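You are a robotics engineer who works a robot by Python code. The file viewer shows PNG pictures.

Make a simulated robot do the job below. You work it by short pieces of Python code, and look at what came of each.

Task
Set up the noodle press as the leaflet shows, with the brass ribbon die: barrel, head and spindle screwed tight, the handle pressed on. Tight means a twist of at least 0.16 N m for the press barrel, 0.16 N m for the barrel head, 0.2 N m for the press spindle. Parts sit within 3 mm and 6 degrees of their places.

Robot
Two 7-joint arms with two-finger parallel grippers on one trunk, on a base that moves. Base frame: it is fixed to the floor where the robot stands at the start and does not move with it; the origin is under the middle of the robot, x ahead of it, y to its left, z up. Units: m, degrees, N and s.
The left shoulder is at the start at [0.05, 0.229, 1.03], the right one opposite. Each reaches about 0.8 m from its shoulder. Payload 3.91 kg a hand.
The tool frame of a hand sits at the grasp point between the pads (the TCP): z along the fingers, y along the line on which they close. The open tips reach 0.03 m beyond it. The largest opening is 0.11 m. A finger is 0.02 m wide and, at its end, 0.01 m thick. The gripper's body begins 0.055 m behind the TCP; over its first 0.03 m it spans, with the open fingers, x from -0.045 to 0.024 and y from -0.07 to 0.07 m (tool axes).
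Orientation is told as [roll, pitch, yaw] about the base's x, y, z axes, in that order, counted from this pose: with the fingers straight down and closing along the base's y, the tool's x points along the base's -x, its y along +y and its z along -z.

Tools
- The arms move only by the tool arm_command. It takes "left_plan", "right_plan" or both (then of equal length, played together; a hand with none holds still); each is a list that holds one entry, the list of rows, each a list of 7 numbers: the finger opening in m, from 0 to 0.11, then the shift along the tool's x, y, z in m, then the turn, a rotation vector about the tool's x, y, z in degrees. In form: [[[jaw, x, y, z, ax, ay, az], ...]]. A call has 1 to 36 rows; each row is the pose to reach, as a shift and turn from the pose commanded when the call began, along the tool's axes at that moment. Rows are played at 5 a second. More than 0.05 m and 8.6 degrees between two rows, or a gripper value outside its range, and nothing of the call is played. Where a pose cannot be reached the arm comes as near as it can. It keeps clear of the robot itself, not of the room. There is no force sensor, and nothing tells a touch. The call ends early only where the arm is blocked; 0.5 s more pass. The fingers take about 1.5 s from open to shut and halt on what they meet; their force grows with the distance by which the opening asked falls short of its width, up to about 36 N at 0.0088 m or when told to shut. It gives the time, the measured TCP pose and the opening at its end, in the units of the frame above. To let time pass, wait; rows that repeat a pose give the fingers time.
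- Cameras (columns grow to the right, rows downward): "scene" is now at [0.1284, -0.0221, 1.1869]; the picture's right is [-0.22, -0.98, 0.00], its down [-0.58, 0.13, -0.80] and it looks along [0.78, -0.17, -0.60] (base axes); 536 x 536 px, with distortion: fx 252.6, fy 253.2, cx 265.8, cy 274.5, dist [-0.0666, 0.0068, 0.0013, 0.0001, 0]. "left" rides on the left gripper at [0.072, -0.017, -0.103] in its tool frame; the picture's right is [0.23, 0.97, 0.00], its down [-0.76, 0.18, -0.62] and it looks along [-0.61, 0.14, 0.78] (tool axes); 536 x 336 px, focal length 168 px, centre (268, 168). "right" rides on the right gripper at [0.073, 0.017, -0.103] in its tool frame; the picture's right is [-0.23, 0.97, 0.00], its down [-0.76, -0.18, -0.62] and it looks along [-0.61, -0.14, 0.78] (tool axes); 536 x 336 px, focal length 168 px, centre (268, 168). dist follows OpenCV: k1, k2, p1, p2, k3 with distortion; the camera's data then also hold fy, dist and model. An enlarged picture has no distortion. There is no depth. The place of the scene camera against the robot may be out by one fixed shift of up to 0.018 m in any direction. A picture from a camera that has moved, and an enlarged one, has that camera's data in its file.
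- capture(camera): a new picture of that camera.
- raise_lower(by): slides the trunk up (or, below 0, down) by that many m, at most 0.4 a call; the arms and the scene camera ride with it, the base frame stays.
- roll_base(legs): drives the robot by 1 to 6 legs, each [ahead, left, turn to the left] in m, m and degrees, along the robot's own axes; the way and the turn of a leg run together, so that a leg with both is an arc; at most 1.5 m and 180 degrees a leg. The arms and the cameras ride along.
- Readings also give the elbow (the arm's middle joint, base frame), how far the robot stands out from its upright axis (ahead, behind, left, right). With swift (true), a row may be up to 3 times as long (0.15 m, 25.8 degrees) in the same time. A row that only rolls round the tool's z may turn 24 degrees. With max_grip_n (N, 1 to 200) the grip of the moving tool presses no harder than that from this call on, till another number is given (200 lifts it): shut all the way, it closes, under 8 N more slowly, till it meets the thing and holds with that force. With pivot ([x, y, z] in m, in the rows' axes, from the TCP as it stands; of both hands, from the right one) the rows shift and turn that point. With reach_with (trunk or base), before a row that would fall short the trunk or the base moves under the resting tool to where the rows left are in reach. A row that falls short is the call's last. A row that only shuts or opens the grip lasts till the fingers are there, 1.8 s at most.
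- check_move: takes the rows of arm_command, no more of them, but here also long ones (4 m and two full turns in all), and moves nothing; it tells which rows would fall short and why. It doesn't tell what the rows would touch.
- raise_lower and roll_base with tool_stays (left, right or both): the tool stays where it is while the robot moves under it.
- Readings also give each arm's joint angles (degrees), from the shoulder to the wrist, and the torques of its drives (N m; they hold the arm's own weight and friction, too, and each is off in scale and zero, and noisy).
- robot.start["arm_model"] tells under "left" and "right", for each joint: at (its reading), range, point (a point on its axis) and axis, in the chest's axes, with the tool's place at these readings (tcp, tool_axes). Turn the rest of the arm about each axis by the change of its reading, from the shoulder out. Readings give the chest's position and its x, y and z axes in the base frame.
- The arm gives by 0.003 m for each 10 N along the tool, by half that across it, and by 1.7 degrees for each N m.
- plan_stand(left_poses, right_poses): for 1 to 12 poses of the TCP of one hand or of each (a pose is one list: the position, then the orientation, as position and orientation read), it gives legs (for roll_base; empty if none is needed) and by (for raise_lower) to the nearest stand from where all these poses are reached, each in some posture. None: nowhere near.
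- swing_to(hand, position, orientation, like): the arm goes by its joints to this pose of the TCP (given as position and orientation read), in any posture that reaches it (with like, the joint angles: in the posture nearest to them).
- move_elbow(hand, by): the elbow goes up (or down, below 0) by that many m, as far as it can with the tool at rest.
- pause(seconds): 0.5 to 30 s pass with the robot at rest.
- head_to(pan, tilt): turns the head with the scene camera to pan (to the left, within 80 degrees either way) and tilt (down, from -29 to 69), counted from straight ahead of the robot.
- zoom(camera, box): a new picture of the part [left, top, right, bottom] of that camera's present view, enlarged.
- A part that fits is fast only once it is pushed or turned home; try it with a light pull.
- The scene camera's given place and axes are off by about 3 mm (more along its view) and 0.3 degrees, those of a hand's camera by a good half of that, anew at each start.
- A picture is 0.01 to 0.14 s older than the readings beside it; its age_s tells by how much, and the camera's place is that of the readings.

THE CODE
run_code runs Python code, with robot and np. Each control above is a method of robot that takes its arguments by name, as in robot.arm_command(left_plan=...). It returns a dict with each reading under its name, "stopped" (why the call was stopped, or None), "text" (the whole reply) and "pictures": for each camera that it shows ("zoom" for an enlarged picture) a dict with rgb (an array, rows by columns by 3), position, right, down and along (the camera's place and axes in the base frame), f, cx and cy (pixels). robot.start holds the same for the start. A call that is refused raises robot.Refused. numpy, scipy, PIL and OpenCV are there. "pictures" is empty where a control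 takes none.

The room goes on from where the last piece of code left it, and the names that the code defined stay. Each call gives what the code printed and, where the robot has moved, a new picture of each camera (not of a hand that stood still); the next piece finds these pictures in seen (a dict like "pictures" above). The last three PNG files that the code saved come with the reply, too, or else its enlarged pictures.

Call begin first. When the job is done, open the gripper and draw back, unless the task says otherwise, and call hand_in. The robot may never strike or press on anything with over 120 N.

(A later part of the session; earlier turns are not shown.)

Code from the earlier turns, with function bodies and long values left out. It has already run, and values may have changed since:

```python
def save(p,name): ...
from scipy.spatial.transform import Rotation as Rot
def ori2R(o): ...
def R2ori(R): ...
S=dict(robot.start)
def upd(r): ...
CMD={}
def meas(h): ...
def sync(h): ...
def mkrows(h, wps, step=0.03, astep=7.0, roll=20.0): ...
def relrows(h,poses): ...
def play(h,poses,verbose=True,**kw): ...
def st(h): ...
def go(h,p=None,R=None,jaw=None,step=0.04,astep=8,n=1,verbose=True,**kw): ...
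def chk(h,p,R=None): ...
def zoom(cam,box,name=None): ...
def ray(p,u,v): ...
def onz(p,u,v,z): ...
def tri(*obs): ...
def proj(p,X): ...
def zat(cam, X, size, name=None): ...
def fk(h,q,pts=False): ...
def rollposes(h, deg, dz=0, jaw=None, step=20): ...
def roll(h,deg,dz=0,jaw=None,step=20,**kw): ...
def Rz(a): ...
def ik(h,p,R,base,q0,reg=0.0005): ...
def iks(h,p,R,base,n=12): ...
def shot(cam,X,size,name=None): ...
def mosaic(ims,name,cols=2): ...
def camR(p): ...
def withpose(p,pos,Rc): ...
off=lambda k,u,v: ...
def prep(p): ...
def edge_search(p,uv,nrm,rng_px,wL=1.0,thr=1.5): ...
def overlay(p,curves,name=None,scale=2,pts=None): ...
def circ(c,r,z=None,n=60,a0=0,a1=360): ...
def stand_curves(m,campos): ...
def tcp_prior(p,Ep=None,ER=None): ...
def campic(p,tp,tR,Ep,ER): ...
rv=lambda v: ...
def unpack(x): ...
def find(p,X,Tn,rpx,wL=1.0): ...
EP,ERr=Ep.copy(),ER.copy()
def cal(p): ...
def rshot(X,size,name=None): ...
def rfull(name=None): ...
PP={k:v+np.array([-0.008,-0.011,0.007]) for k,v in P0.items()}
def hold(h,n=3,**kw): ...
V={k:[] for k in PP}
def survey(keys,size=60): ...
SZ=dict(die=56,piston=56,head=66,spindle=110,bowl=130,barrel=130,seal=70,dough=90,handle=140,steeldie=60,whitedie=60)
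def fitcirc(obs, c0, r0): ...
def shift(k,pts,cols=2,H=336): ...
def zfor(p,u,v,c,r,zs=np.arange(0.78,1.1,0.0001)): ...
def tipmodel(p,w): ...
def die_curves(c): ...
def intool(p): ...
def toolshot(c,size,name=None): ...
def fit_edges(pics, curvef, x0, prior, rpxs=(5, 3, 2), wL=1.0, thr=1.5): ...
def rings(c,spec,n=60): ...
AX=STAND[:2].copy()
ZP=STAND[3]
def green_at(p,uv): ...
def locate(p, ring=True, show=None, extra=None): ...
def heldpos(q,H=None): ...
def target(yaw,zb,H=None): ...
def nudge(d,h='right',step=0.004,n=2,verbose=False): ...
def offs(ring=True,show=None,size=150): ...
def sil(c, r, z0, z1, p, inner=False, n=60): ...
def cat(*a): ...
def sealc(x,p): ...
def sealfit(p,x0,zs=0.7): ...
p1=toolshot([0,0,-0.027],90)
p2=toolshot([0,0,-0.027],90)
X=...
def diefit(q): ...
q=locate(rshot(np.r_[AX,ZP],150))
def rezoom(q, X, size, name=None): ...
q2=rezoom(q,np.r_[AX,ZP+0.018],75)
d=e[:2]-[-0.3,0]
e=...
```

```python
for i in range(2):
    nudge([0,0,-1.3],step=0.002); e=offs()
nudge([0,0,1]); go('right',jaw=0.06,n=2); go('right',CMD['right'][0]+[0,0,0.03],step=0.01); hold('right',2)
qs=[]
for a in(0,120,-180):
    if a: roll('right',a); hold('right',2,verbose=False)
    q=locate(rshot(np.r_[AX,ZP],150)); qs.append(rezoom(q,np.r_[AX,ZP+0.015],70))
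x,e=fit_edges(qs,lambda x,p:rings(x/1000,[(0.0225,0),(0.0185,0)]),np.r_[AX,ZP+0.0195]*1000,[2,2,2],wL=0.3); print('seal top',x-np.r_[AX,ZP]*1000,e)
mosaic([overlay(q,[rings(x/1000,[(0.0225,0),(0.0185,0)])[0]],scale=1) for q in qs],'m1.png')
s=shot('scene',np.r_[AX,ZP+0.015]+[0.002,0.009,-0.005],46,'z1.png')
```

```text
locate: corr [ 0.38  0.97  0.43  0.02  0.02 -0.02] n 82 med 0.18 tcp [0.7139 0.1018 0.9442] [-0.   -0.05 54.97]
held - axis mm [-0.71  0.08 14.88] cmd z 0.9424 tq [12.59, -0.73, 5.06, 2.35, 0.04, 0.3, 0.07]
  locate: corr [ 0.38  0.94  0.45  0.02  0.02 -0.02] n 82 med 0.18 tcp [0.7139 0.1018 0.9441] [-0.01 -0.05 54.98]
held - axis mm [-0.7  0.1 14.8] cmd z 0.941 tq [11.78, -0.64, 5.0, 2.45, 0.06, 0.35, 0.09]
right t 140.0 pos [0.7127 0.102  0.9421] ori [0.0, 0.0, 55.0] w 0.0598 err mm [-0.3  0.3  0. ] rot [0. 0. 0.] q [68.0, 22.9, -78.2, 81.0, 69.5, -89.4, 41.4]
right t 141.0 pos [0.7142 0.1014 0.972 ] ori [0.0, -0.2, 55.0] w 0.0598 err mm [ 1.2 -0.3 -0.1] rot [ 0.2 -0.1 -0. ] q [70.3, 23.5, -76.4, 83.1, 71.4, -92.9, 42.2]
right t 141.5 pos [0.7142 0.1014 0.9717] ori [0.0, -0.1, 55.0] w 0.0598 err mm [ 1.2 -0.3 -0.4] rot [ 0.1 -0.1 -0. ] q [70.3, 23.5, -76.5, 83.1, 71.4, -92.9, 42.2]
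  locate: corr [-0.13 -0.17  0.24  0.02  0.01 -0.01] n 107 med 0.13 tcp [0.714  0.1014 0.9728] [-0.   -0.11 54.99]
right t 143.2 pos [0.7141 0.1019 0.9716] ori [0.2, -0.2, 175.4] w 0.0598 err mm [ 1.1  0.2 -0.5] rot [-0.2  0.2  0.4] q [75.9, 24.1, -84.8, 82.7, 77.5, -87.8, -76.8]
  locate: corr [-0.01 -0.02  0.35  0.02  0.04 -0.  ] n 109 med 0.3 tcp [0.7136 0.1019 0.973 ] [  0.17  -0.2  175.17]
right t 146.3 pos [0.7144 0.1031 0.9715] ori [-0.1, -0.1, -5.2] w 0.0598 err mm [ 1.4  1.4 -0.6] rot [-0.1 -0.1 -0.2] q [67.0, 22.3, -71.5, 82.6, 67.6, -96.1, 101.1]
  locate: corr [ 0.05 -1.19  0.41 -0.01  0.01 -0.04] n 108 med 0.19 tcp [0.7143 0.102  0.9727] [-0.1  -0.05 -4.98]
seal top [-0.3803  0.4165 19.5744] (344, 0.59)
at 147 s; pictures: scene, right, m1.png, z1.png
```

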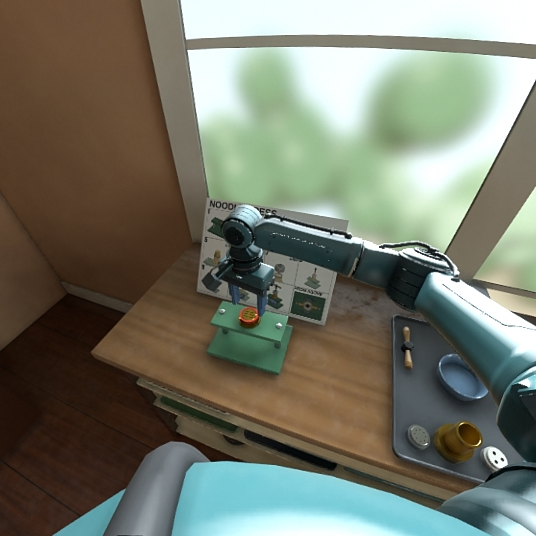

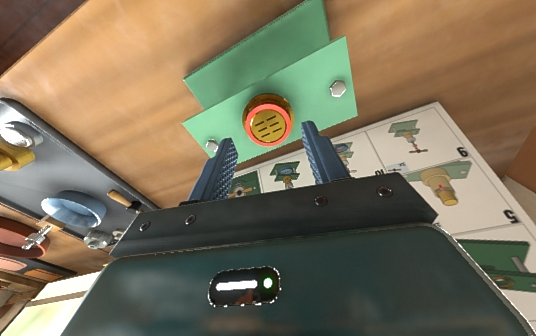

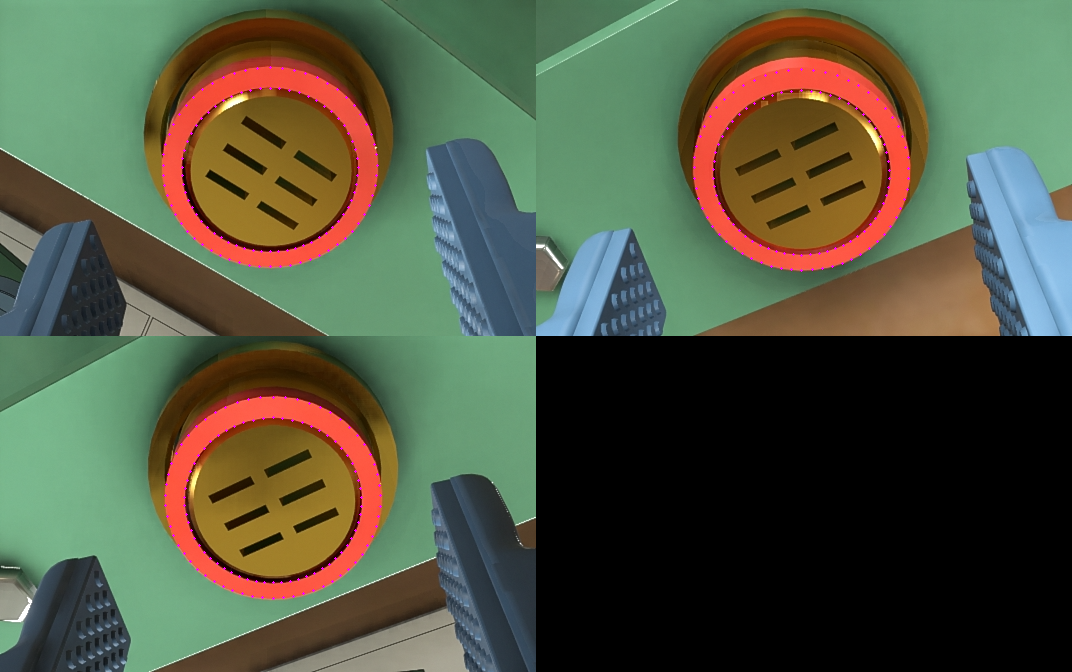

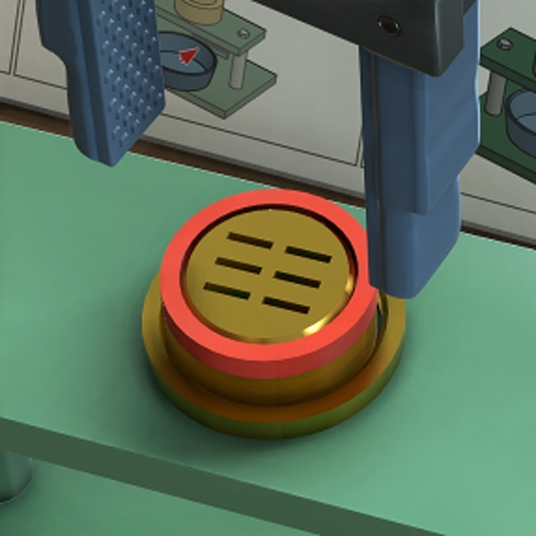

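```python
go('right',CMD['right'][0]+[0,0,0.04],jaw=0.09,verbose=False)
go('right',[0.75,-0.15,1.0],[0,0,20],step=0.035,verbose=False)
go('right',[0.74,-0.39,0.98],[0,0,20],step=0.035)
PP['barrel']=np.array([0.651,-0.390,0.86])
r=go('right',[0.66,-0.39,0.96],[0,0,20],step=0.02); hold('right',2); print(r['text'])
V['barrel']=[]
survey(['barrel'],SZ); roll('right',90); hold('right',2); survey(['barrel'],SZ); roll('right',80); hold('right',2); survey(['barrel'],SZ)
mosaic(V['barrel'],'m1.png')
```

```text
right t 151.5 pos [ 0.7404 -0.3889  0.9813] ori [0.1, -0.3, 19.8] w 0.0899 err mm [0.4 1.1 1.3] rot [ 0.2 -0.2 -0.2] q [48.8, 117.5, -80.3, 126.2, 88.8, -56.8, 31.1]
right t 152.9 pos [ 0.6594 -0.3904  0.9609] ori [0.1, -0.3, 19.8] w 0.0899 err mm [-0.6 -0.4  0.9] rot [ 0.2 -0.2 -0.2] q [46.9, 124.1, -91.1, 140.1, 74.5, -47.9, 42.1]
right t 153.4 pos [ 0.6599 -0.3905  0.9609] ori [0.1, -0.2, 19.8] w 0.0899 err mm [-0.1 -0.5  0.9] rot [ 0.2 -0.2 -0.2] q [46.9, 124.1, -91.0, 140.0, 74.7, -48.0, 42.0]
t: 152.9
left_position: [0.3187, 0.3245, 1.3192]
left_orientation: [0.1, -0.2, -84.6]
left_width: 0.1098
left_joint angles: [155.3, 61.7, -121.0, 103.0, -55.6, 111.1, 94.7]
left_joint torques: [7.26, -7.52, 5.98, -3.11, 0.14, 0.0, -0.13]
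left_elbow: [0.0439, 0.3047, 1.3907]
right_position: [0.6594, -0.3904, 0.9609]
right_orientation: [0.1, -0.3, 19.8]
right_width: 0.0899
right_joint angles: [46.9, 124.1, -91.1, 140.1, 74.5, -47.9, 42.1]
right_joint torques: [-1.23, 7.11, 3.69, 1.18, 0.11, 0.13, 0.02]
right_elbow: [0.5386, -0.5747, 1.3561]
right joints allow a turn about the tool's z of: [130.0, -360.0]
trunk travel left (down, up): [-0.467, 0.036]
robot x, y, heading: [0.2658, -0.1559, 40.3]
stands out: [0.414, 0.295, 0.564, 0.553]
chest position: [0.2677, -0.1548, 1.2481]
chest axes: [[0.7631, 0.6462, 0.0001], [-0.6462, 0.7631, -0.0001], [-0.0002, 0.0, 1.0]]
head pan, tilt: [-15.1, 42.1]
right t 155.1 pos [ 0.6604 -0.3903  0.9603] ori [-0.1, 0.0, 110.1] w 0.0899 err mm [ 0.4 -0.3  0.3] rot [ 0.  -0.1  0.1] q [35.9, 124.1, -84.2, 139.8, 75.1, -42.2, -45.9]
right t 155.5 pos [ 0.6604 -0.3903  0.9603] ori [-0.1, 0.0, 110.1] w 0.0899 err mm [ 0.4 -0.3  0.3] rot [ 0.  -0.1  0.1] q [35.9, 124.1, -84.2, 139.8, 75.1, -42.2, -45.8]
right t 157.0 pos [ 0.6602 -0.3891  0.9605] ori [0.0, 0.0, -170.0] w 0.0899 err mm [0.2 0.9 0.5] rot [-0.  0.  0.] q [24.5, 125.0, -77.6, 139.8, 75.2, -36.0, -123.1]
right t 157.4 pos [ 0.6601 -0.389   0.9604] ori [0.1, -0.1, -170.0] w 0.0899 err mm [0.1 1.  0.4] rot [-0.1  0.1  0. ] q [24.5, 125.0, -77.6, 139.8, 75.2, -36.0, -123.0]
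at 157 s; pictures: scene, right, m1.png
```

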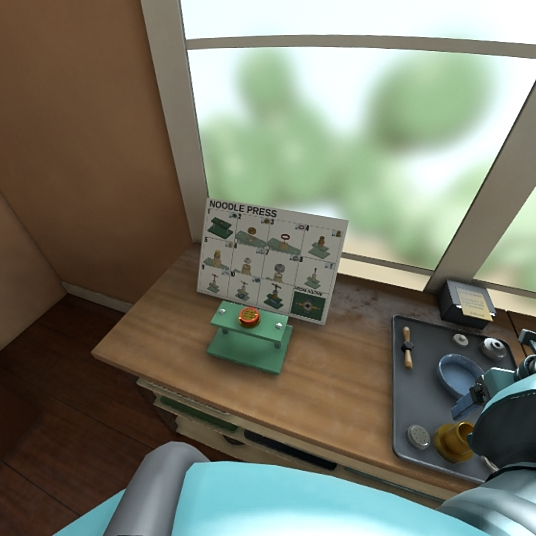

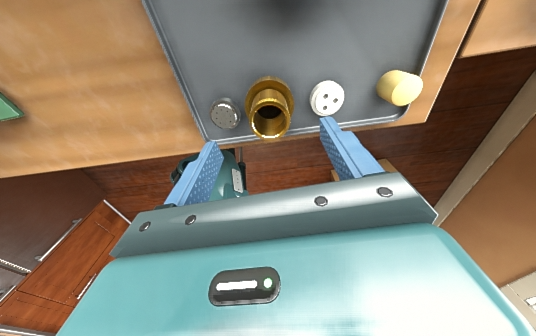

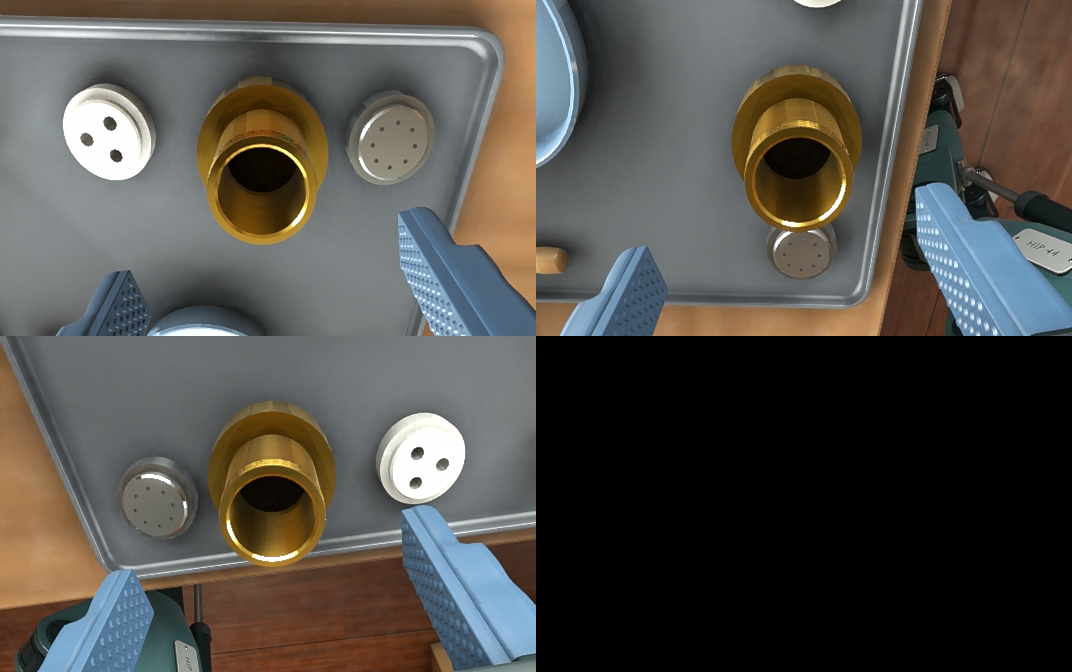

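```python
Bv=V['barrel']
print(tri((Bv[0],262,190),(Bv[1],799-536,178),(Bv[2],272,517-336)))
top=fitcirc([(Bv[0],[(207,190),(317,190),(262,245),(262,138)]),(Bv[1],shift(1,[(744,178),(854,178),(799,231),(799,128)])),(Bv[2],shift(2,[(219,515),(326,515),(272,567),(272,467)]))],[0.651,-0.39,0.88],0.023); print('top',top)
print('collar',fitcirc([(Bv[0],[(196,148),(328,148),(262,83)]),(Bv[1],shift(1,[(732,140),(862,140),(797,74)])),(Bv[2],shift(2,[(208,476),(335,476),(272,413)]))],[0.651,-0.39,0.83],0.035))
def facing(p,c): d=p['position'][:2]-np.array(c[:2]); return np.degrees(np.arctan2(d[1],d[0]))
def barc(x,p):
    x=x/1000; a=facing(p,x); cx,cy,zt,rt,rb,zc,rc,z0=x
    return rings([cx,cy,0],[(rt,zt,a+80,a+280),(rb,zt,a-70,a+70),(rc,zc,a-110,a+110),(rc,z0,a-55,a+55)],90)
x,e=fit_edges(Bv,barc,[top[0][0]*1000,top[0][1]*1000,top[0][2]*1000,top[0][3]*1000,19,829,35,808],[2,2,2,2,2,3,2,2],rpxs=(4,3,2)); print(x,e); BARx=x
mosaic([overlay(p,[barc(x,p)[0]],scale=3)[150:800,450:1150] for p in Bv],'m1.png',3)
```

```text
(array([ 0.6537, -0.3921,  0.876 ]), [np.float64(0.3), np.float64(0.6), np.float64(0.6)])
top (array([ 0.6542, -0.3921,  0.8815,  0.0233]), np.float64(0.4))
collar (array([ 0.6536, -0.392 ,  0.8323,  0.0337]), np.float64(0.36))
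Traceback (most recent call last):
  File "code45", line 10, in <module>
    x,e=fit_edges(Bv,barc,[top[0][0]*1000,top[0][1]*1000,top[0][2]*1000,top[0][3]*1000,19,829,35,808],[2,2,2,2,2,3,2,2],rpxs=(4,3,2)); print(x,e); BARx=x
        ~~~~~~~~~^^^^^^^^^^^^^^^^^^^^^^^^^^^^^^^^^^^^^^^^^^^^^^^^^^^^^^^^^^^^^^^^^^^^^^^^^^^^^^^^^^^^^^^^^^^^^^^^^^^^^^^^^^^^^^^^^^^^
  File "code31", line 26, in fit_edges
    x=least_squares(f,x,max_nfev=20).x
      ~~~~~~~~~~~~~^^^^^^^^^^^^^^^^^
  File "code31", line 22, in f
    R=np.concatenate([((proj(p,curvef(x,p)[0])-e)*n).sum(1)[ok] for p,(e,n,ok) in zip(pics,obs)])
                        ~~~~~~~~~~~~~~~~~~~~~~^~
ValueError: operands could not be broadcast together with shapes (167,2) (166,2)
at 157 s; pictures: none, as the robot has not moved
```

```python
def rings(c,spec,n=60):
    X=[];Tn=[]
    for s in spec:
        r,dz=s[:2]; a0,a1=s[2:4] if len(s)>2 else (0,360)
        P=circ([c[0],c[1]],r,c[2]+dz,max(6,int(n*(a1-a0)/360+0.01)),a0,a1); X.append(P); d=P[:,:2]-np.array(c[:2]); Tn.append(np.stack([-d[:,1],d[:,0],0*d[:,0]],1)/r)
    return np.vstack(X),np.vstack(Tn)
x,e=fit_edges(Bv,barc,[654,-392,881.5,23.3,19,832,33.7,808],[2,2,2,2,2,3,2,2],rpxs=(4,3,2)); print(x,e); BARx=x
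mosaic([overlay(p,[barc(x,p)[0]],scale=3)[150:800,550:1050] for p in Bv],'m1.png',3)
```

```text
[ 654.1623 -391.9991  880.2447   23.4817   19.1809  831.8504   33.7077
  807.4104] (496, 0.39)
at 157 s; pictures: m1.png
```

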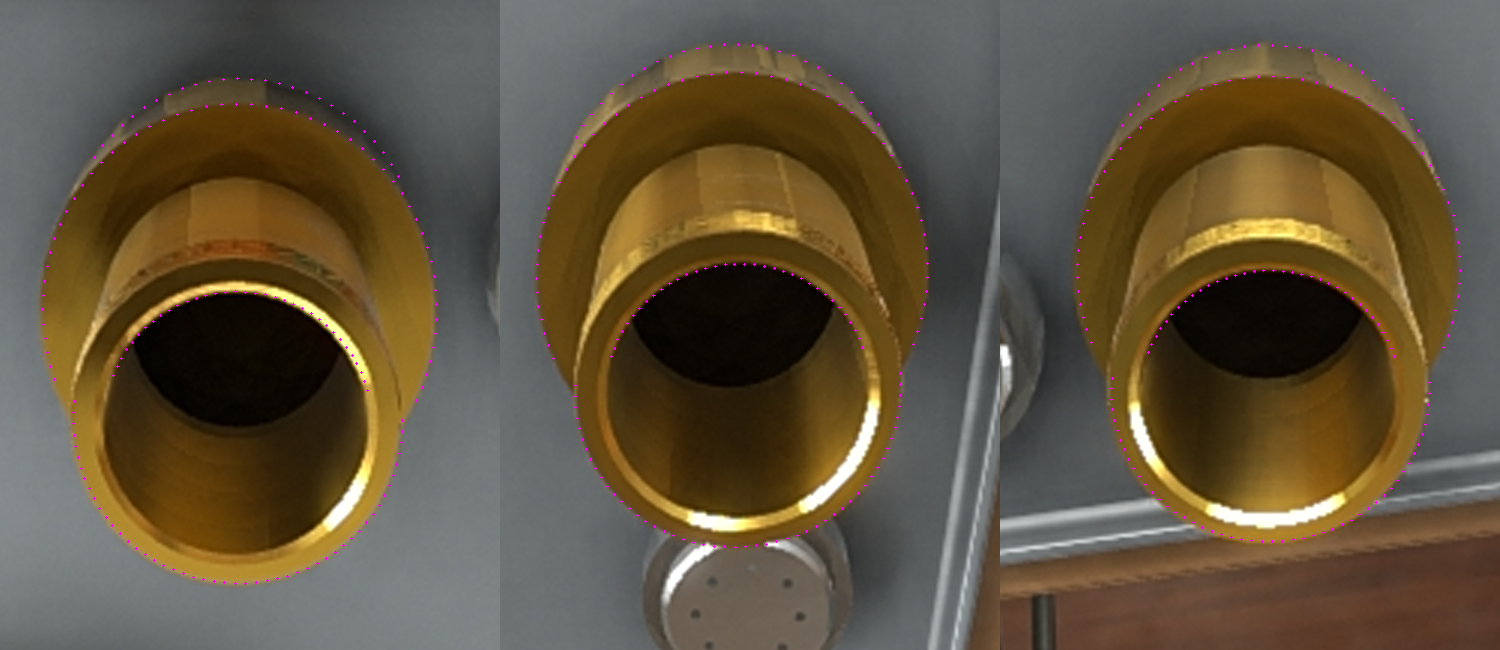

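```python
BAR=np.array([0.6542,-0.3920,0.8074])
def barfit(p,x0,zs=0.7,rpxs=(8,4,2.5)):
    f=lambda x,p: barc(np.r_[x[0],x[1],x[2]+73,23.5,19.2,x[2]+24.5,33.7,x[2]],p)
    x,e=fit_edges([p],f,x0,[3,3,zs],rpxs=rpxs); return x,e,f(x,p)[0]
go('right',[BAR[0],BAR[1],0.93],jaw=0.07,step=0.015); hold('right',2)
p=rshot(BAR+[0,0,0.05],130); x,e,X=barfit(p,BAR*1000); print(x,e,p['tp'])
if np.linalg.norm(x[:2]-BAR[:2]*1000)<3:
    go('right',[BAR[0],BAR[1],0.872],step=0.012); hold('right',2)
    p=rshot(BAR+[0,0,0.05],140); x,e,X=barfit(p,BAR*1000); print(x,e,p['tp'],'rel',x-p['tp']*1000)
overlay(p,[X],'m1.png')
```

```text
right t 158.5 pos [ 0.6541 -0.3913  0.9303] ori [0.0, -0.1, -170.0] w 0.0765 err mm [-0.1  0.7  0.3] rot [-0.   0.1  0. ] q [24.0, 119.3, -81.8, 137.8, 65.3, -34.9, -115.7]
right t 159.1 pos [ 0.654  -0.3916  0.9302] ori [0.0, -0.1, -170.0] w 0.0702 err mm [-0.2  0.4  0.2] rot [-0.   0.1  0. ] q [24.0, 119.3, -81.8, 137.8, 65.3, -34.8, -115.8]
[ 653.5259 -391.6878  807.7554] (167, 0.19) [ 0.6537 -0.3914  0.9303]
right t 160.5 pos [ 0.6547 -0.3914  0.8707] ori [0.0, -0.1, -170.1] w 0.0702 err mm [ 0.5  0.6 -1.3] rot [-0.   0.1 -0.1] q [23.4, 107.9, -87.5, 130.6, 52.2, -33.7, -105.9]
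right t 161.0 pos [ 0.6548 -0.3911  0.8711] ori [0.0, -0.1, -170.0] w 0.0702 err mm [ 0.6  0.9 -0.9] rot [-0.   0.1  0. ] q [23.5, 107.9, -87.5, 130.7, 52.2, -33.7, -105.9]
[ 654.5088 -391.0545  807.7632] (162, 0.25) [ 0.6545 -0.3914  0.8717] rel [ -0.0356   0.3488 -63.8975]
at 161 s; pictures: scene, right, m1.png
```

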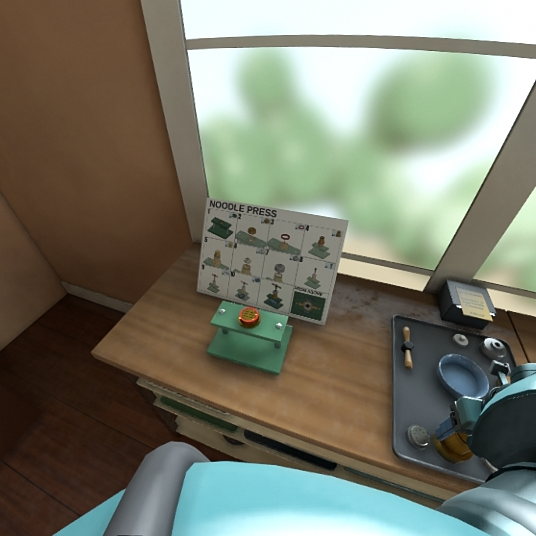

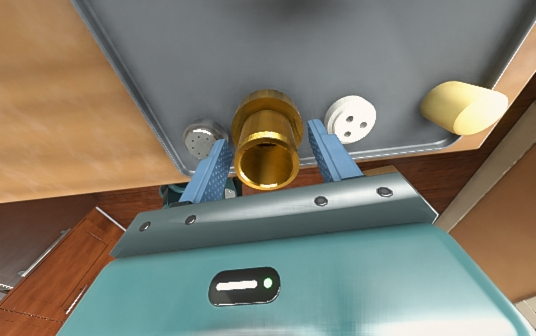

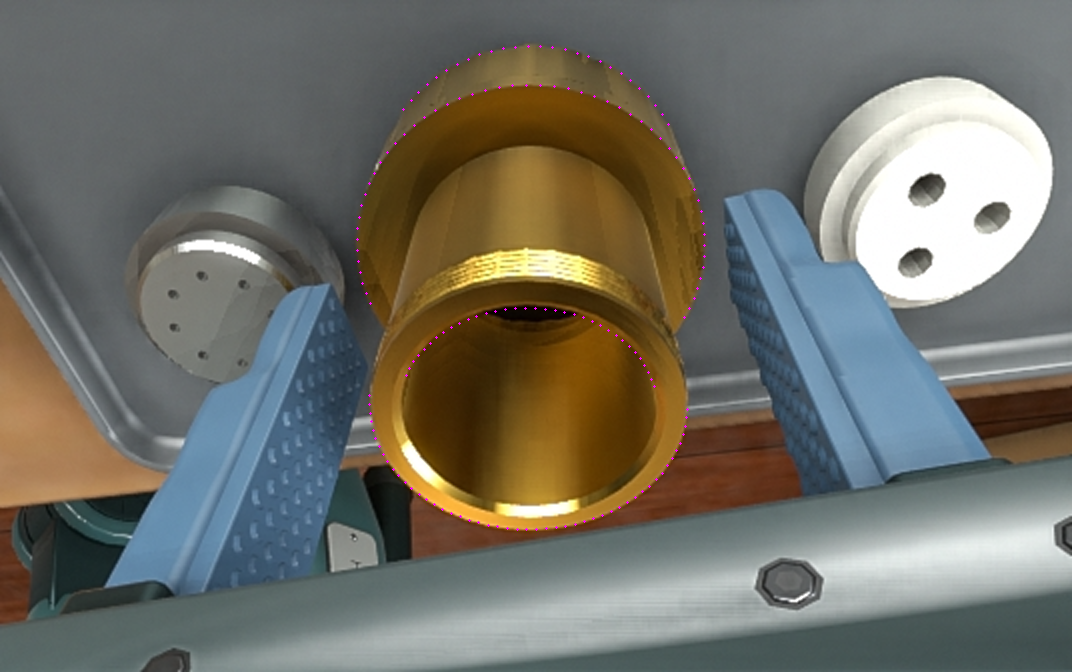

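```python
go('right',jaw=0.0,n=2,max_grip_n=25); hold('right',3)
p1=toolshot([0,0,-0.015],140)
nudge([0,0,20],step=0.007); go('right',[0.665,-0.39,0.95],step=0.02); go('right',[0.76,-0.36,1.02],step=0.03); hold('right',2)
p2=toolshot([0,0,-0.015],140)
for p in(p1,p2):
    q=intool(p); x,e,X=barfit(q,[0,0,-64],1.0); print(x,e)
overlay(q,[X],'m1.png'); HELD=x/1000
```

```text
right t 162.7 pos [ 0.6557 -0.3914  0.8715] ori [0.0, -0.1, -170.0] w 0.0466 err mm [ 1.5  0.6 -0.5] rot [-0.   0.1  0. ] q [23.5, 107.9, -87.4, 130.7, 52.1, -33.8, -105.8]
right t 163.4 pos [ 0.6557 -0.3914  0.8715] ori [0.0, -0.1, -170.0] w 0.0466 err mm [ 1.5  0.6 -0.5] rot [-0.   0.1  0. ] q [23.5, 107.9, -87.4, 130.7, 52.1, -33.8, -105.8]
right t 166.0 pos [ 0.6661 -0.3896  0.9503] ori [0.0, -0.1, -170.0] w 0.0466 err mm [1.1 0.4 0.3] rot [-0.   0.1  0. ] q [23.6, 122.8, -77.2, 138.1, 74.2, -35.8, -122.2]
right t 167.5 pos [ 0.7618 -0.3594  1.0201] ori [0.0, -0.1, -170.0] w 0.0466 err mm [1.8 0.6 0.1] rot [-0.   0.1  0. ] q [27.8, 119.1, -56.3, 124.9, 99.4, -56.1, -138.2]
right t 168.0 pos [ 0.7621 -0.3604  1.0212] ori [0.0, -0.1, -170.0] w 0.0466 err mm [ 2.1 -0.4  1.2] rot [-0.   0.1  0. ] q [27.8, 119.0, -56.2, 124.7, 99.5, -56.2, -138.3]
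[ -0.0684   0.2008 -63.854 ] (153, 0.27)
[ -0.1702   0.2602 -65.3084] (154, 0.29)
at 168 s; pictures: scene, right, m1.png
```

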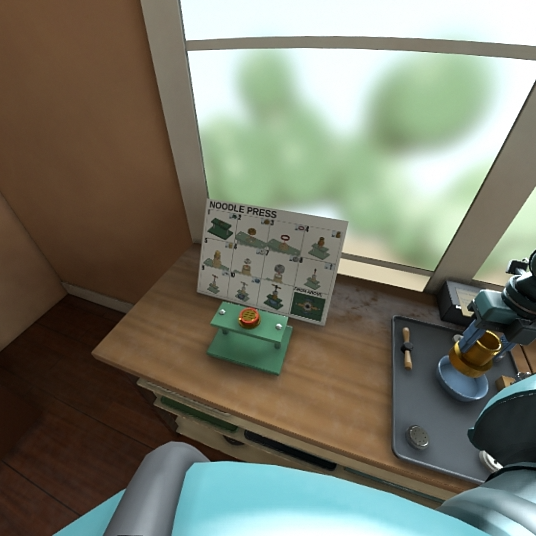

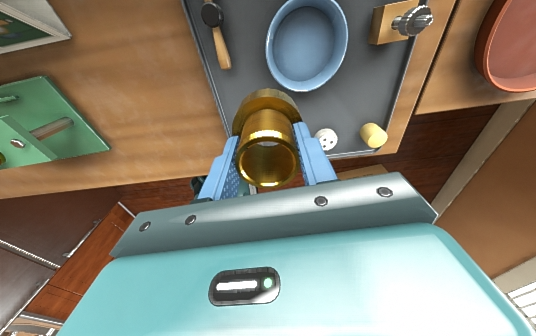

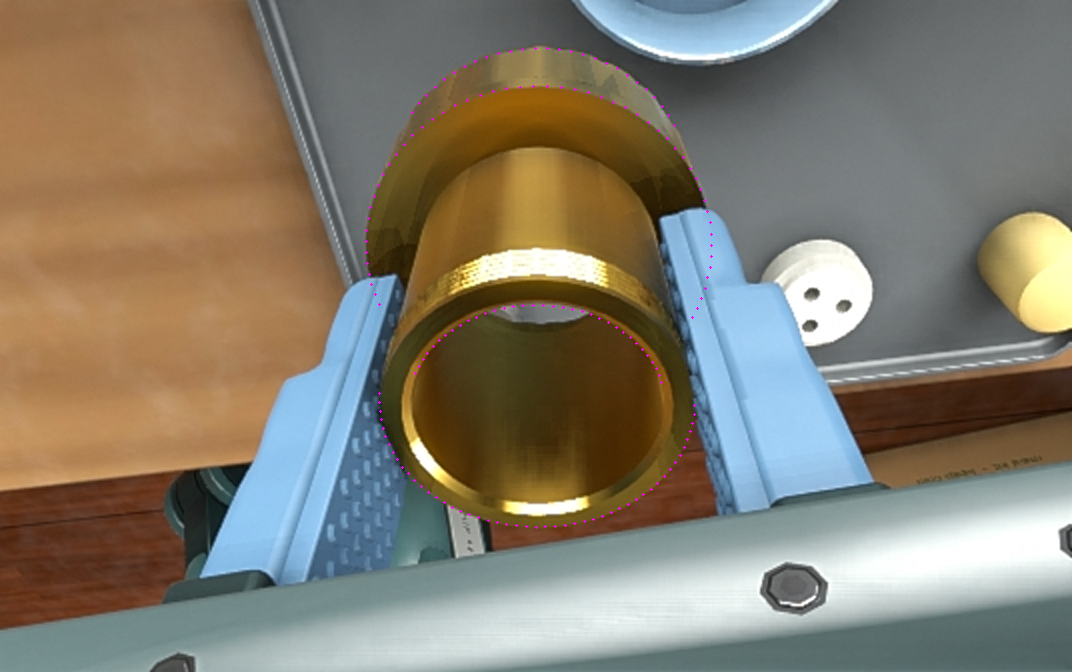

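```python
hold('right',2,max_grip_n=200)
go('right',[0.74,-0.15,1.03],step=0.035,verbose=False)
go('right',[AX[0],AX[1],1.03],step=0.035)
r=roll('right',50); hold('right',2)
def heldbar():
    global HELD
    q=intool(toolshot([0,0,-0.015],140)); x,e,X=barfit(q,HELD*1000,1.5); print('barrel in hand',x,e); HELD=x/1000
heldbar()
go('right',target(240,0.925),step=0.012); hold('right',2)
heldbar(); e=offs(ring=False,show='m1.png',size=170)
s=shot('scene',np.r_[AX,ZP+0.03]+[0.002,0.009,-0.005],60,'z1.png'); print(r['text'])
```

```text
right t 168.5 pos [ 0.7606 -0.3605  1.019 ] ori [-0.1, -0.1, -170.0] w 0.0466 err mm [ 0.6 -0.5 -1. ] rot [ 0.1  0.1 -0. ] q [27.9, 119.1, -56.5, 124.8, 99.4, -55.9, -138.3]
right t 172.7 pos [0.7164 0.1017 1.0315] ori [0.0, -0.1, -170.0] w 0.0466 err mm [ 2.  -0.5  1.5] rot [-0.   0.1  0. ] q [72.9, 22.8, -69.8, 84.2, 72.8, -101.2, -92.9]
right t 174.4 pos [0.7138 0.1028 1.0306] ori [0.1, -0.1, -119.7] w 0.0466 err mm [-0.6  0.6  0.6] rot [-0.1 -0.   0.3] q [75.0, 23.2, -73.0, 84.4, 75.0, -99.3, -142.0]
right t 174.9 pos [0.7138 0.1028 1.0307] ori [0.1, -0.1, -119.7] w 0.0466 err mm [-0.6  0.6  0.7] rot [-0.1 -0.   0.3] q [75.0, 23.2, -73.0, 84.4, 75.0, -99.3, -142.0]
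barrel in hand [ -0.0444   0.2207 -65.5518] (154, 0.28)
right t 176.1 pos [0.7134 0.1021 0.9918] ori [0.1, -0.1, -119.7] w 0.0466 err mm [-0.8 -0.1  1.2] rot [-0.1 -0.   0.3] q [71.4, 23.3, -74.8, 83.7, 72.2, -95.6, -142.7]
right t 176.6 pos [0.7134 0.1021 0.9923] ori [0.1, -0.1, -119.7] w 0.0466 err mm [-0.8 -0.1  1.7] rot [-0.1 -0.   0.3] q [71.4, 23.4, -74.8, 83.8, 72.2, -95.6, -142.6]
barrel in hand [ -0.035    0.2159 -65.6201] (160, 0.28)
  locate: corr [-1.07 -0.6  -0.81 -0.02  0.   -0.04] n 57 med 0.15 tcp [0.7122 0.1012 0.9919] [   0.13   -0.16 -119.8 ]
held - axis mm [-1.96 -1.3  27.64] cmd z 0.9906 tq [16.26, 0.02, 7.36, 2.79, 0.01, 0.14, 0.12]
t: 174.4
left_position: [0.3192, 0.3247, 1.319]
left_orientation: [0.1, -0.2, -84.6]
left_width: 0.1098
left_joint angles: [155.3, 61.7, -121.0, 102.9, -55.6, 111.2, 94.7]
left_joint torques: [7.44, -7.69, 5.48, -3.2, 0.18, 0.01, -0.12]
left_elbow: [0.0414, 0.3054, 1.3874]
right_position: [0.7138, 0.1028, 1.0306]
right_orientation: [0.1, -0.1, -119.7]
right_width: 0.0466
right_joint angles: [75.0, 23.2, -73.0, 84.4, 75.0, -99.3, -142.0]
right_joint torques: [16.48, -0.55, 7.17, 2.76, -0.02, 0.05, 0.05]
right_elbow: [0.7401, -0.1898, 1.1789]
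right joints allow a turn about the tool's z of: [320.0, -30.0]
trunk travel left (down, up): [-0.467, 0.036]
robot x, y, heading: [0.2659, -0.1559, 40.3]
stands out: [0.608, 0.295, 0.564, 0.403]
chest position: [0.2664, -0.1538, 1.2465]
chest axes: [[0.7631, 0.6462, -0.0004], [-0.6462, 0.7631, 0.0001], [0.0004, 0.0002, 1.0]]
head pan, tilt: [-15.1, 42.1]
at 177 s; pictures: scene, right, m1.png, z1.png
```

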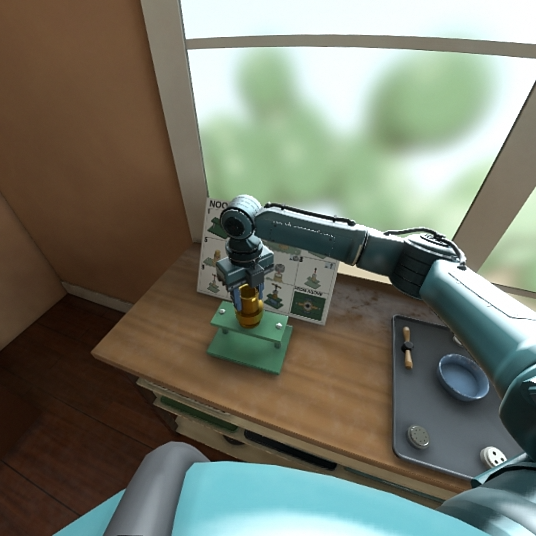

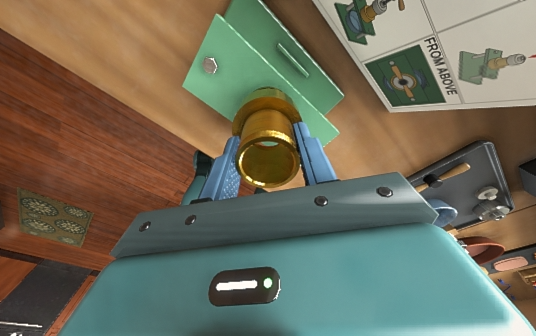

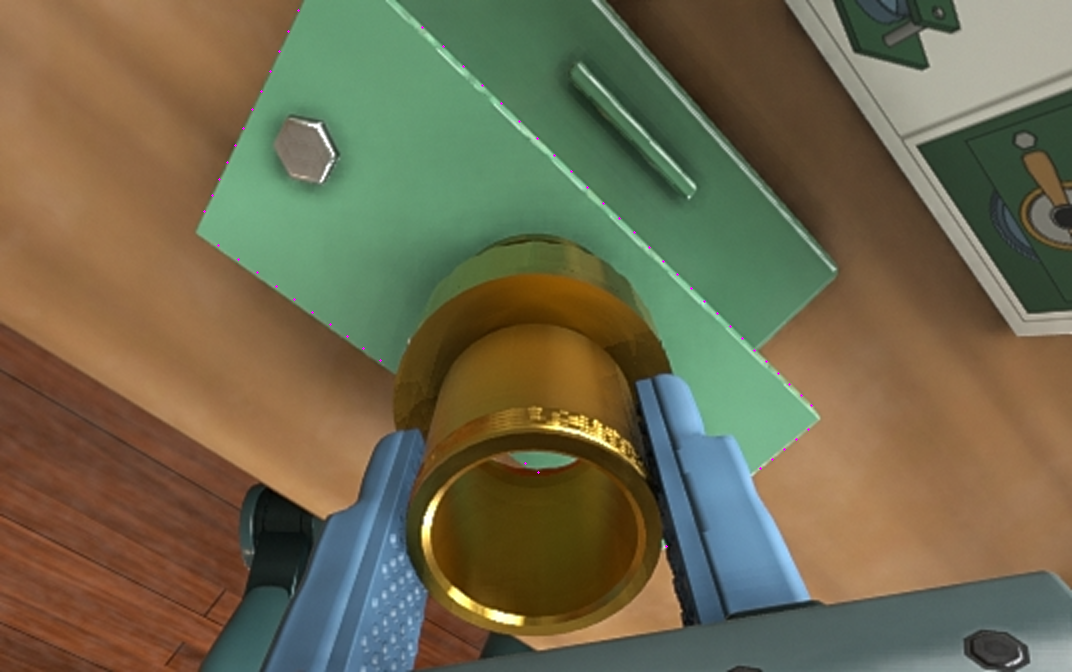

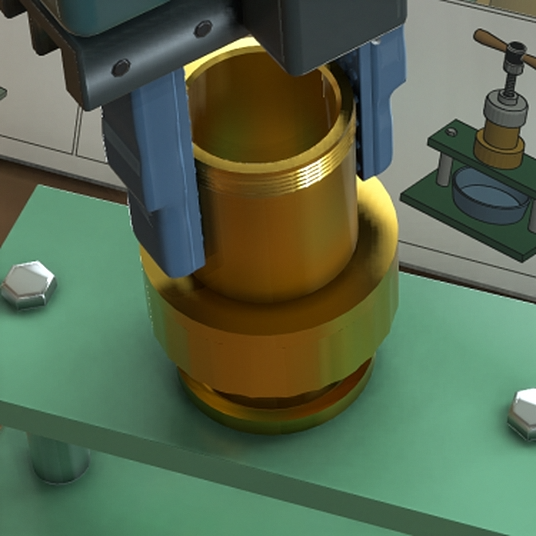

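```python
nudge([1.8,1.1,-5]); e=offs(False,size=170)
nudge([-e[0],-e[1],-8]); e=offs(False,size=170)
nudge([-e[0]*.8,-e[1]*.8,-(e[2]-8)]); e=offs(False,size=170)
if np.linalg.norm(e[:2])>0.4: nudge([-e[0]*.8,-e[1]*.8,0]); e=offs(False,size=170)
s=shot('scene',np.r_[AX,ZP+0.03]+[0.002,0.009,-0.005],60,'z1.png')
```

```text
locate: corr [-0.69 -0.4  -0.48 -0.02 -0.   -0.01] n 57 med 0.14 tcp [0.7141 0.1032 0.9866] [   0.12   -0.14 -119.86]
held - axis mm [-0.05  0.78 22.38] cmd z 0.9856 tq [15.79, 0.0, 7.1, 3.02, 0.02, 0.14, 0.09]
  locate: corr [ 0.01 -0.61  0.8   0.    0.01  0.01] n 50 med 0.21 tcp [0.7161 0.1022 0.9781] [   0.13   -0.09 -119.81]
held - axis mm [ 2.   -0.22 13.85] cmd z 0.9776 tq [16.05, -0.58, 7.5, 3.01, -0.02, 0.14, 0.08]
  locate: corr [ 0.21 -0.42  0.66  0.    0.01 -0.01] n 54 med 0.22 tcp [0.714  0.1028 0.9727] [   0.05   -0.07 -119.83]
held - axis mm [-0.16  0.46  8.46] cmd z 0.9717 tq [15.82, -0.54, 7.54, 3.07, 0.05, 0.16, 0.09]
  locate: corr [ 0.24 -0.4   0.72  0.    0.01  0.  ] n 54 med 0.18 tcp [0.7142 0.1027 0.9728] [   0.05   -0.07 -119.82]
held - axis mm [0.04 0.38 8.52] cmd z 0.9717 tq [15.93, -0.17, 7.7, 3.04, 0.0, 0.17, 0.08]
at 182 s; pictures: scene, right, z1.png
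```

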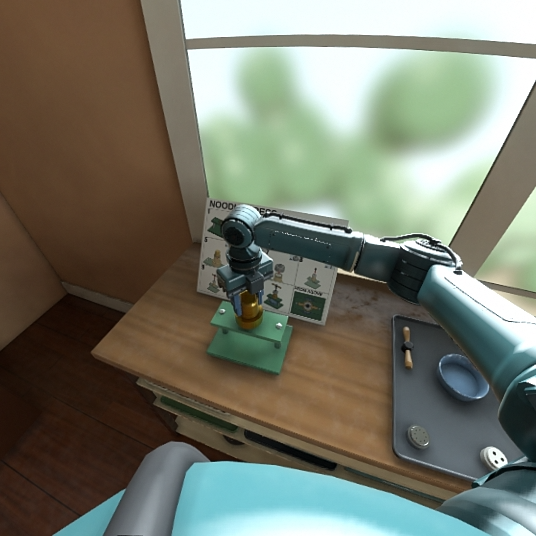

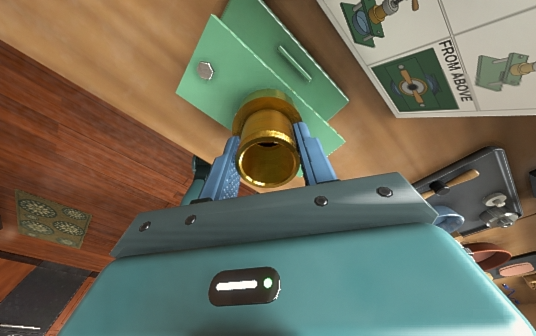

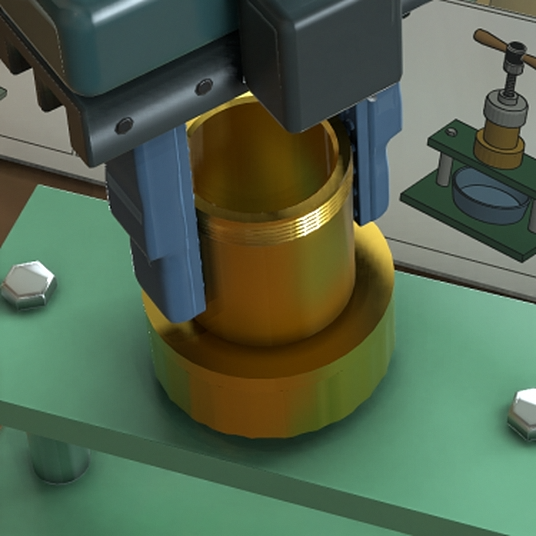

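```python
prev=e[2]
for i in range(6):
    nudge([0,0,-1.5],step=0.002); e=offs(False,size=170)
    if prev-e[2]<0.6: break
    prev=e[2]
heldbar(); save(rfull(),'a.png')
```

```text
locate: corr [-0.49 -0.76 -0.2   0.    0.02  0.01] n 53 med 0.18 tcp [0.7147 0.1022 0.9708] [  -0.03    0.06 -119.85]
held - axis mm [0.49 0.09 6.6 ] cmd z 0.9702 tq [15.22, -0.24, 7.13, 3.04, 0.47, -0.33, 0.02]
  locate: corr [-0.55 -0.66 -0.21  0.01  0.02  0.02] n 55 med 0.25 tcp [0.7146 0.1023 0.9708] [   0.01    0.01 -119.9 ]
held - axis mm [0.45 0.12 6.59] cmd z 0.9687 tq [14.41, -0.4, 6.43, 3.43, 0.58, -0.05, 0.0]
barrel in hand [ -0.0002   0.2073 -65.9914] (164, 0.31)
at 183 s; pictures: scene, a.png
```

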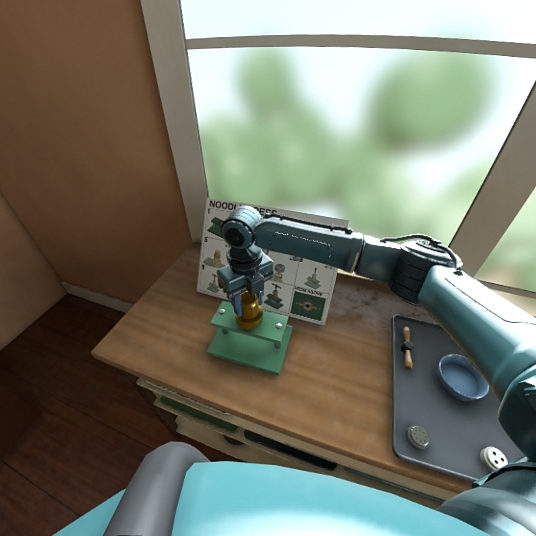

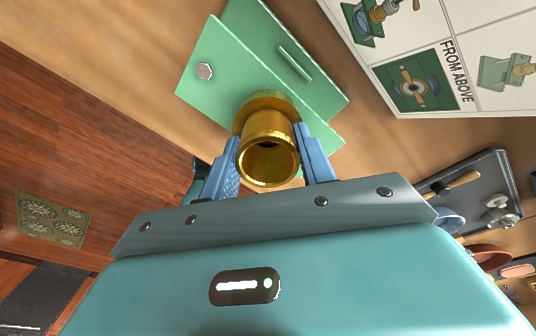

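```python
def yawof(R): return R2ori(R)[2]
def tq7(n=4):
    a=[]
    for i in range(n):
        upd(robot.pause(seconds=0.5)); a.append(S['right_joint torques'])
    return np.mean(a,0)
def rep(tag=''):
    p,R=meas('right'); pc,Rc=CMD['right']
    print(tag,'yaw',round(yawof(Rc),1),'lag',round(Rot.from_matrix(R@Rc.T).as_rotvec(degrees=True)[2],2),'err',np.round((p-pc)*1000,1),'z',p[2],'tq',S['right_joint torques'],'w',S['right_width'])
for i in range(3):
    roll('right',-45,dz=-0.0002,step=15,verbose=False); hold('right',1,verbose=False); rep(); e=offs(False,size=170)
heldbar(); save(rfull(),'a.png')
```

```text
yaw -165.0 lag -0.2 err [1.6 0.2 2.7] z 0.9712 tq [14.31, -1.11, 6.48, 3.61, 0.46, -0.06, 0.14] w 0.0466
  locate: corr [-1.   -0.18 -0.09 -0.    0.02  0.03] n 68 med 0.14 tcp [0.7149 0.1024 0.9704] [   0.02   -0.03 -165.19]
held - axis mm [ 0.49 -0.01  5.8 ] cmd z 0.9685 tq [14.31, -1.11, 6.48, 3.61, 0.46, -0.06, 0.14]
 yaw 150.0 lag 0.0 err [0.  0.6 1.6] z 0.9699 tq [14.89, -0.3, 6.37, 3.94, 0.04, 0.2, 0.02] w 0.0466
  locate: corr [-0.32 -0.25 -0.82  0.03 -0.01  0.07] n 48 med 0.24 tcp [0.7138 0.1021 0.9694] [ -0.02  -0.02 149.99]
held - axis mm [-0.71 -0.24  4.79] cmd z 0.9683 tq [14.89, -0.3, 6.37, 3.94, 0.04, 0.2, 0.02]
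 yaw 105.0 lag -0.2 err [-0.3  0.3  1.6] z 0.9697 tq [13.62, -0.18, 5.38, 3.5, -0.07, 0.17, 0.04] w 0.0466
  locate: corr [ 0.19 -0.02 -0.12 -0.   -0.   -0.01] n 32 med 0.1 tcp [0.7143 0.102  0.9698] [  0.     0.   104.77]
held - axis mm [-0.33 -0.19  5.18] cmd z 0.9681 tq [13.62, -0.18, 5.38, 3.5, -0.07, 0.17, 0.04]
barrel in hand [  0.0072   0.1434 -65.9659] (153, 0.23)
at 187 s; pictures: scene, right, a.png
```

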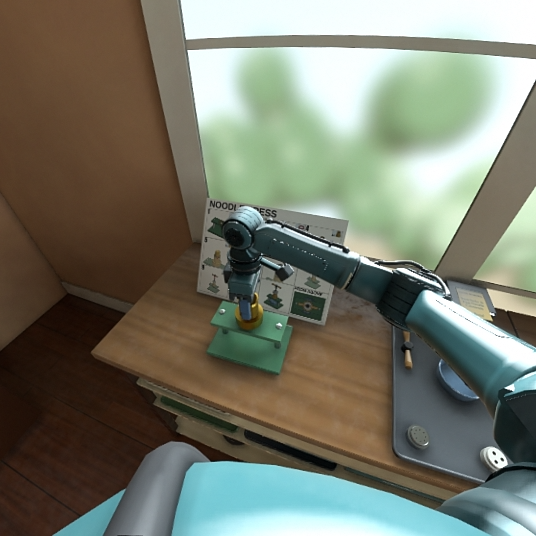

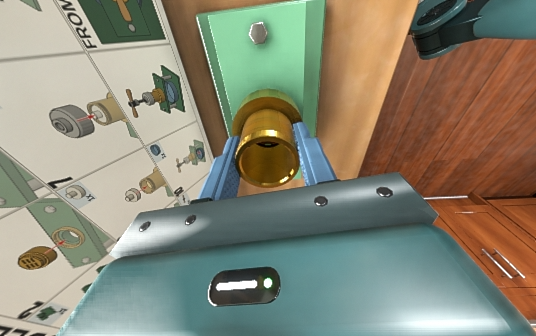

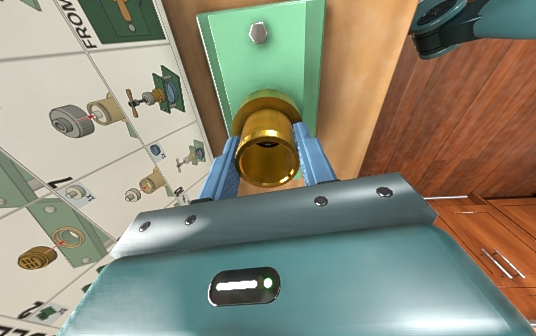

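```python
print(S['right_elbow'],S['right_joint angles'])
for i in range(3):
    roll('right',-50,dz=-0.0004,step=15,verbose=False); hold('right',1,verbose=False); rep(); e=offs(False,size=170)
print(S['right_elbow'],S['right_joint angles'])
heldbar(); s=shot('scene',np.r_[AX,ZP+0.03]+[0.002,0.009,-0.005],60,'z1.png')
```

```text
[0.7113, -0.1951, 1.1099] [60.4, 19.9, -61.7, 82.5, 59.6, -101.6, -12.0]
 yaw 55.0 lag 0.0 err [-1.8  0.4  1.6] z 0.9693 tq [13.59, -0.03, 5.05, 3.95, 0.02, 0.12, 0.07] w 0.0466
  locate: corr [ 1.2  -0.34  0.34 -0.01 -0.01 -0.01] n 57 med 0.15 tcp [0.7145 0.1019 0.9696] [ 0.11 -0.01 54.98]
held - axis mm [-0.15 -0.09  5.  ] cmd z 0.9677 tq [13.59, -0.03, 5.05, 3.95, 0.02, 0.12, 0.07]
 yaw 5.0 lag -0.3 err [-2.   0.8  1.8] z 0.9691 tq [14.05, -0.28, 5.51, 3.56, -0.39, 0.45, 0.1] w 0.0466
  locate: corr [ 0.9  -0.47 -0.08 -0.02 -0.    0.05] n 63 med 0.13 tcp [0.7142 0.102  0.9695] [ 0.03 -0.01  4.8 ]
held - axis mm [-0.22  0.06  4.9 ] cmd z 0.9673 tq [14.05, -0.28, 5.51, 3.56, -0.39, 0.45, 0.1]
 yaw -45.0 lag 0.0 err [-0.7  0.5  2.8] z 0.9697 tq [13.23, -0.53, 4.76, 3.98, -0.06, 0.04, 0.05] w 0.0466
  locate: corr [-0.41 -0.24 -2.03 -0.02  0.01  0.05] n 32 med 0.58 tcp [0.7139 0.1024 0.9666] [ -0.01  -0.02 -44.96]
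held - axis mm [-0.41  0.36  2.  ] cmd z 0.9669 tq [13.23, -0.53, 4.76, 3.98, -0.06, 0.04, 0.05]
[0.6967, -0.1885, 1.0866] [55.6, 16.8, -53.8, 82.4, 52.6, -106.3, 134.5]
barrel in hand [  0.       0.2092 -65.9582] (152, 0.3)
at 192 s; pictures: scene, right, z1.png
```

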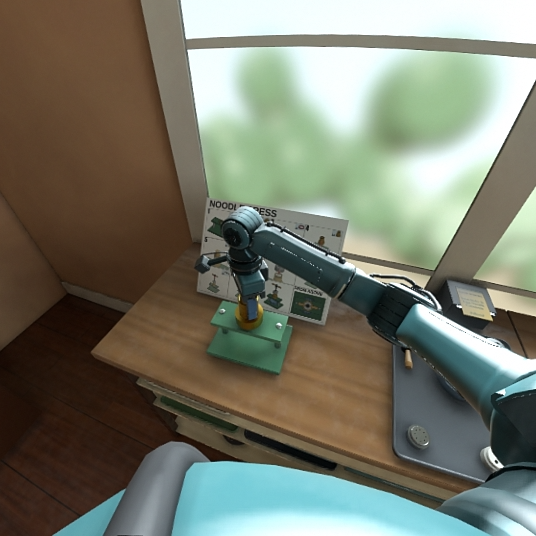

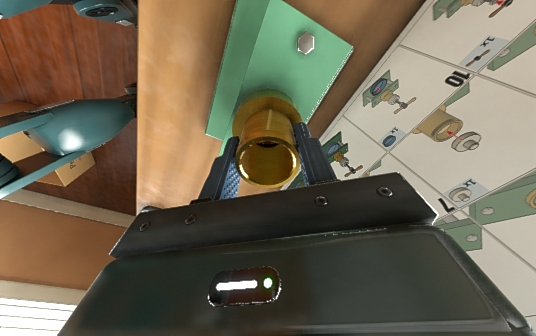

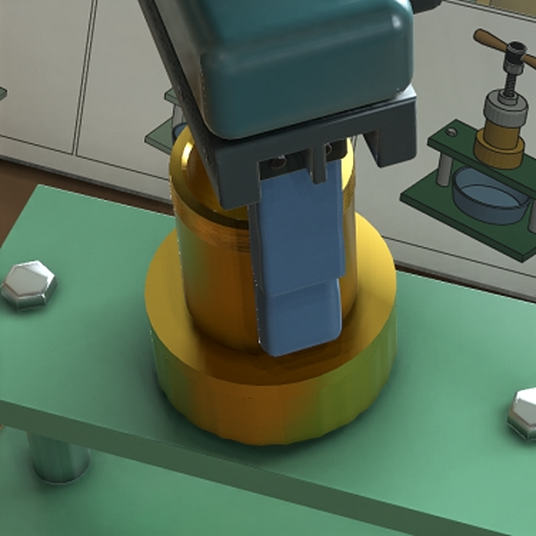

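```python
nudge([0,0,2.3]); go('right',jaw=0.064,n=2,verbose=False)
roll('right',285,step=22); 
def elbow_up(by=0.12):
    c=CMD['right']; r=upd(robot.move_elbow(hand='right',by=by)); print('elbow',S['right_elbow'],S['right_joint angles'],r['stopped']); hold('right',2)
elbow_up(0.12)
def barheight(name=None):
    q=locate(rshot(np.r_[AX,ZP],170),ring=False)
    q2=rezoom(q,np.r_[AX,ZP+0.05],140); x,e,X=barfit(q2,np.r_[AX,ZP+0.004]*1000,3)
    print('barrel - axis',x-np.r_[AX,ZP]*1000,e,' tcp - axis',(q['tp']-np.r_[AX,ZP])*1000)
    if name: overlay(q2,[X],name)
    return x-np.r_[AX,ZP]*1000,(q['tp']-np.r_[AX,ZP])*1000
b,t=barheight('m1.png')
```

```text
right t 198.0 pos [0.7137 0.103  0.9696] ori [0.1, 0.0, -120.0] w 0.0637 err mm [-0.9  0.6  0.4] rot [-0.1 -0.1  0. ] q [75.1, 24.0, -84.0, 82.5, 76.4, -88.1, -141.7]
elbow [0.733, -0.166, 1.292] [99.9, 18.4, -122.2, 82.3, 104.4, -63.1, -141.9] None
right t 199.8 pos [0.7138 0.1031 0.9696] ori [0.1, 0.0, -120.0] w 0.0637 err mm [-0.8  0.7  0.4] rot [-0.1 -0.1  0. ] q [99.8, 18.4, -122.0, 82.3, 104.3, -63.2, -141.9]
  locate: corr [ 0.17 -0.11 -0.59  0.02  0.01  0.  ] n 56 med 0.2 tcp [0.7144 0.1021 0.9698] [   0.11    0.07 -120.01]
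barrel - axis [0.4176 0.073  4.9659] (167, 0.28)  tcp - axis [ 0.0245 -0.0182 71.1412]
at 200 s; pictures: scene, right, m1.png
```

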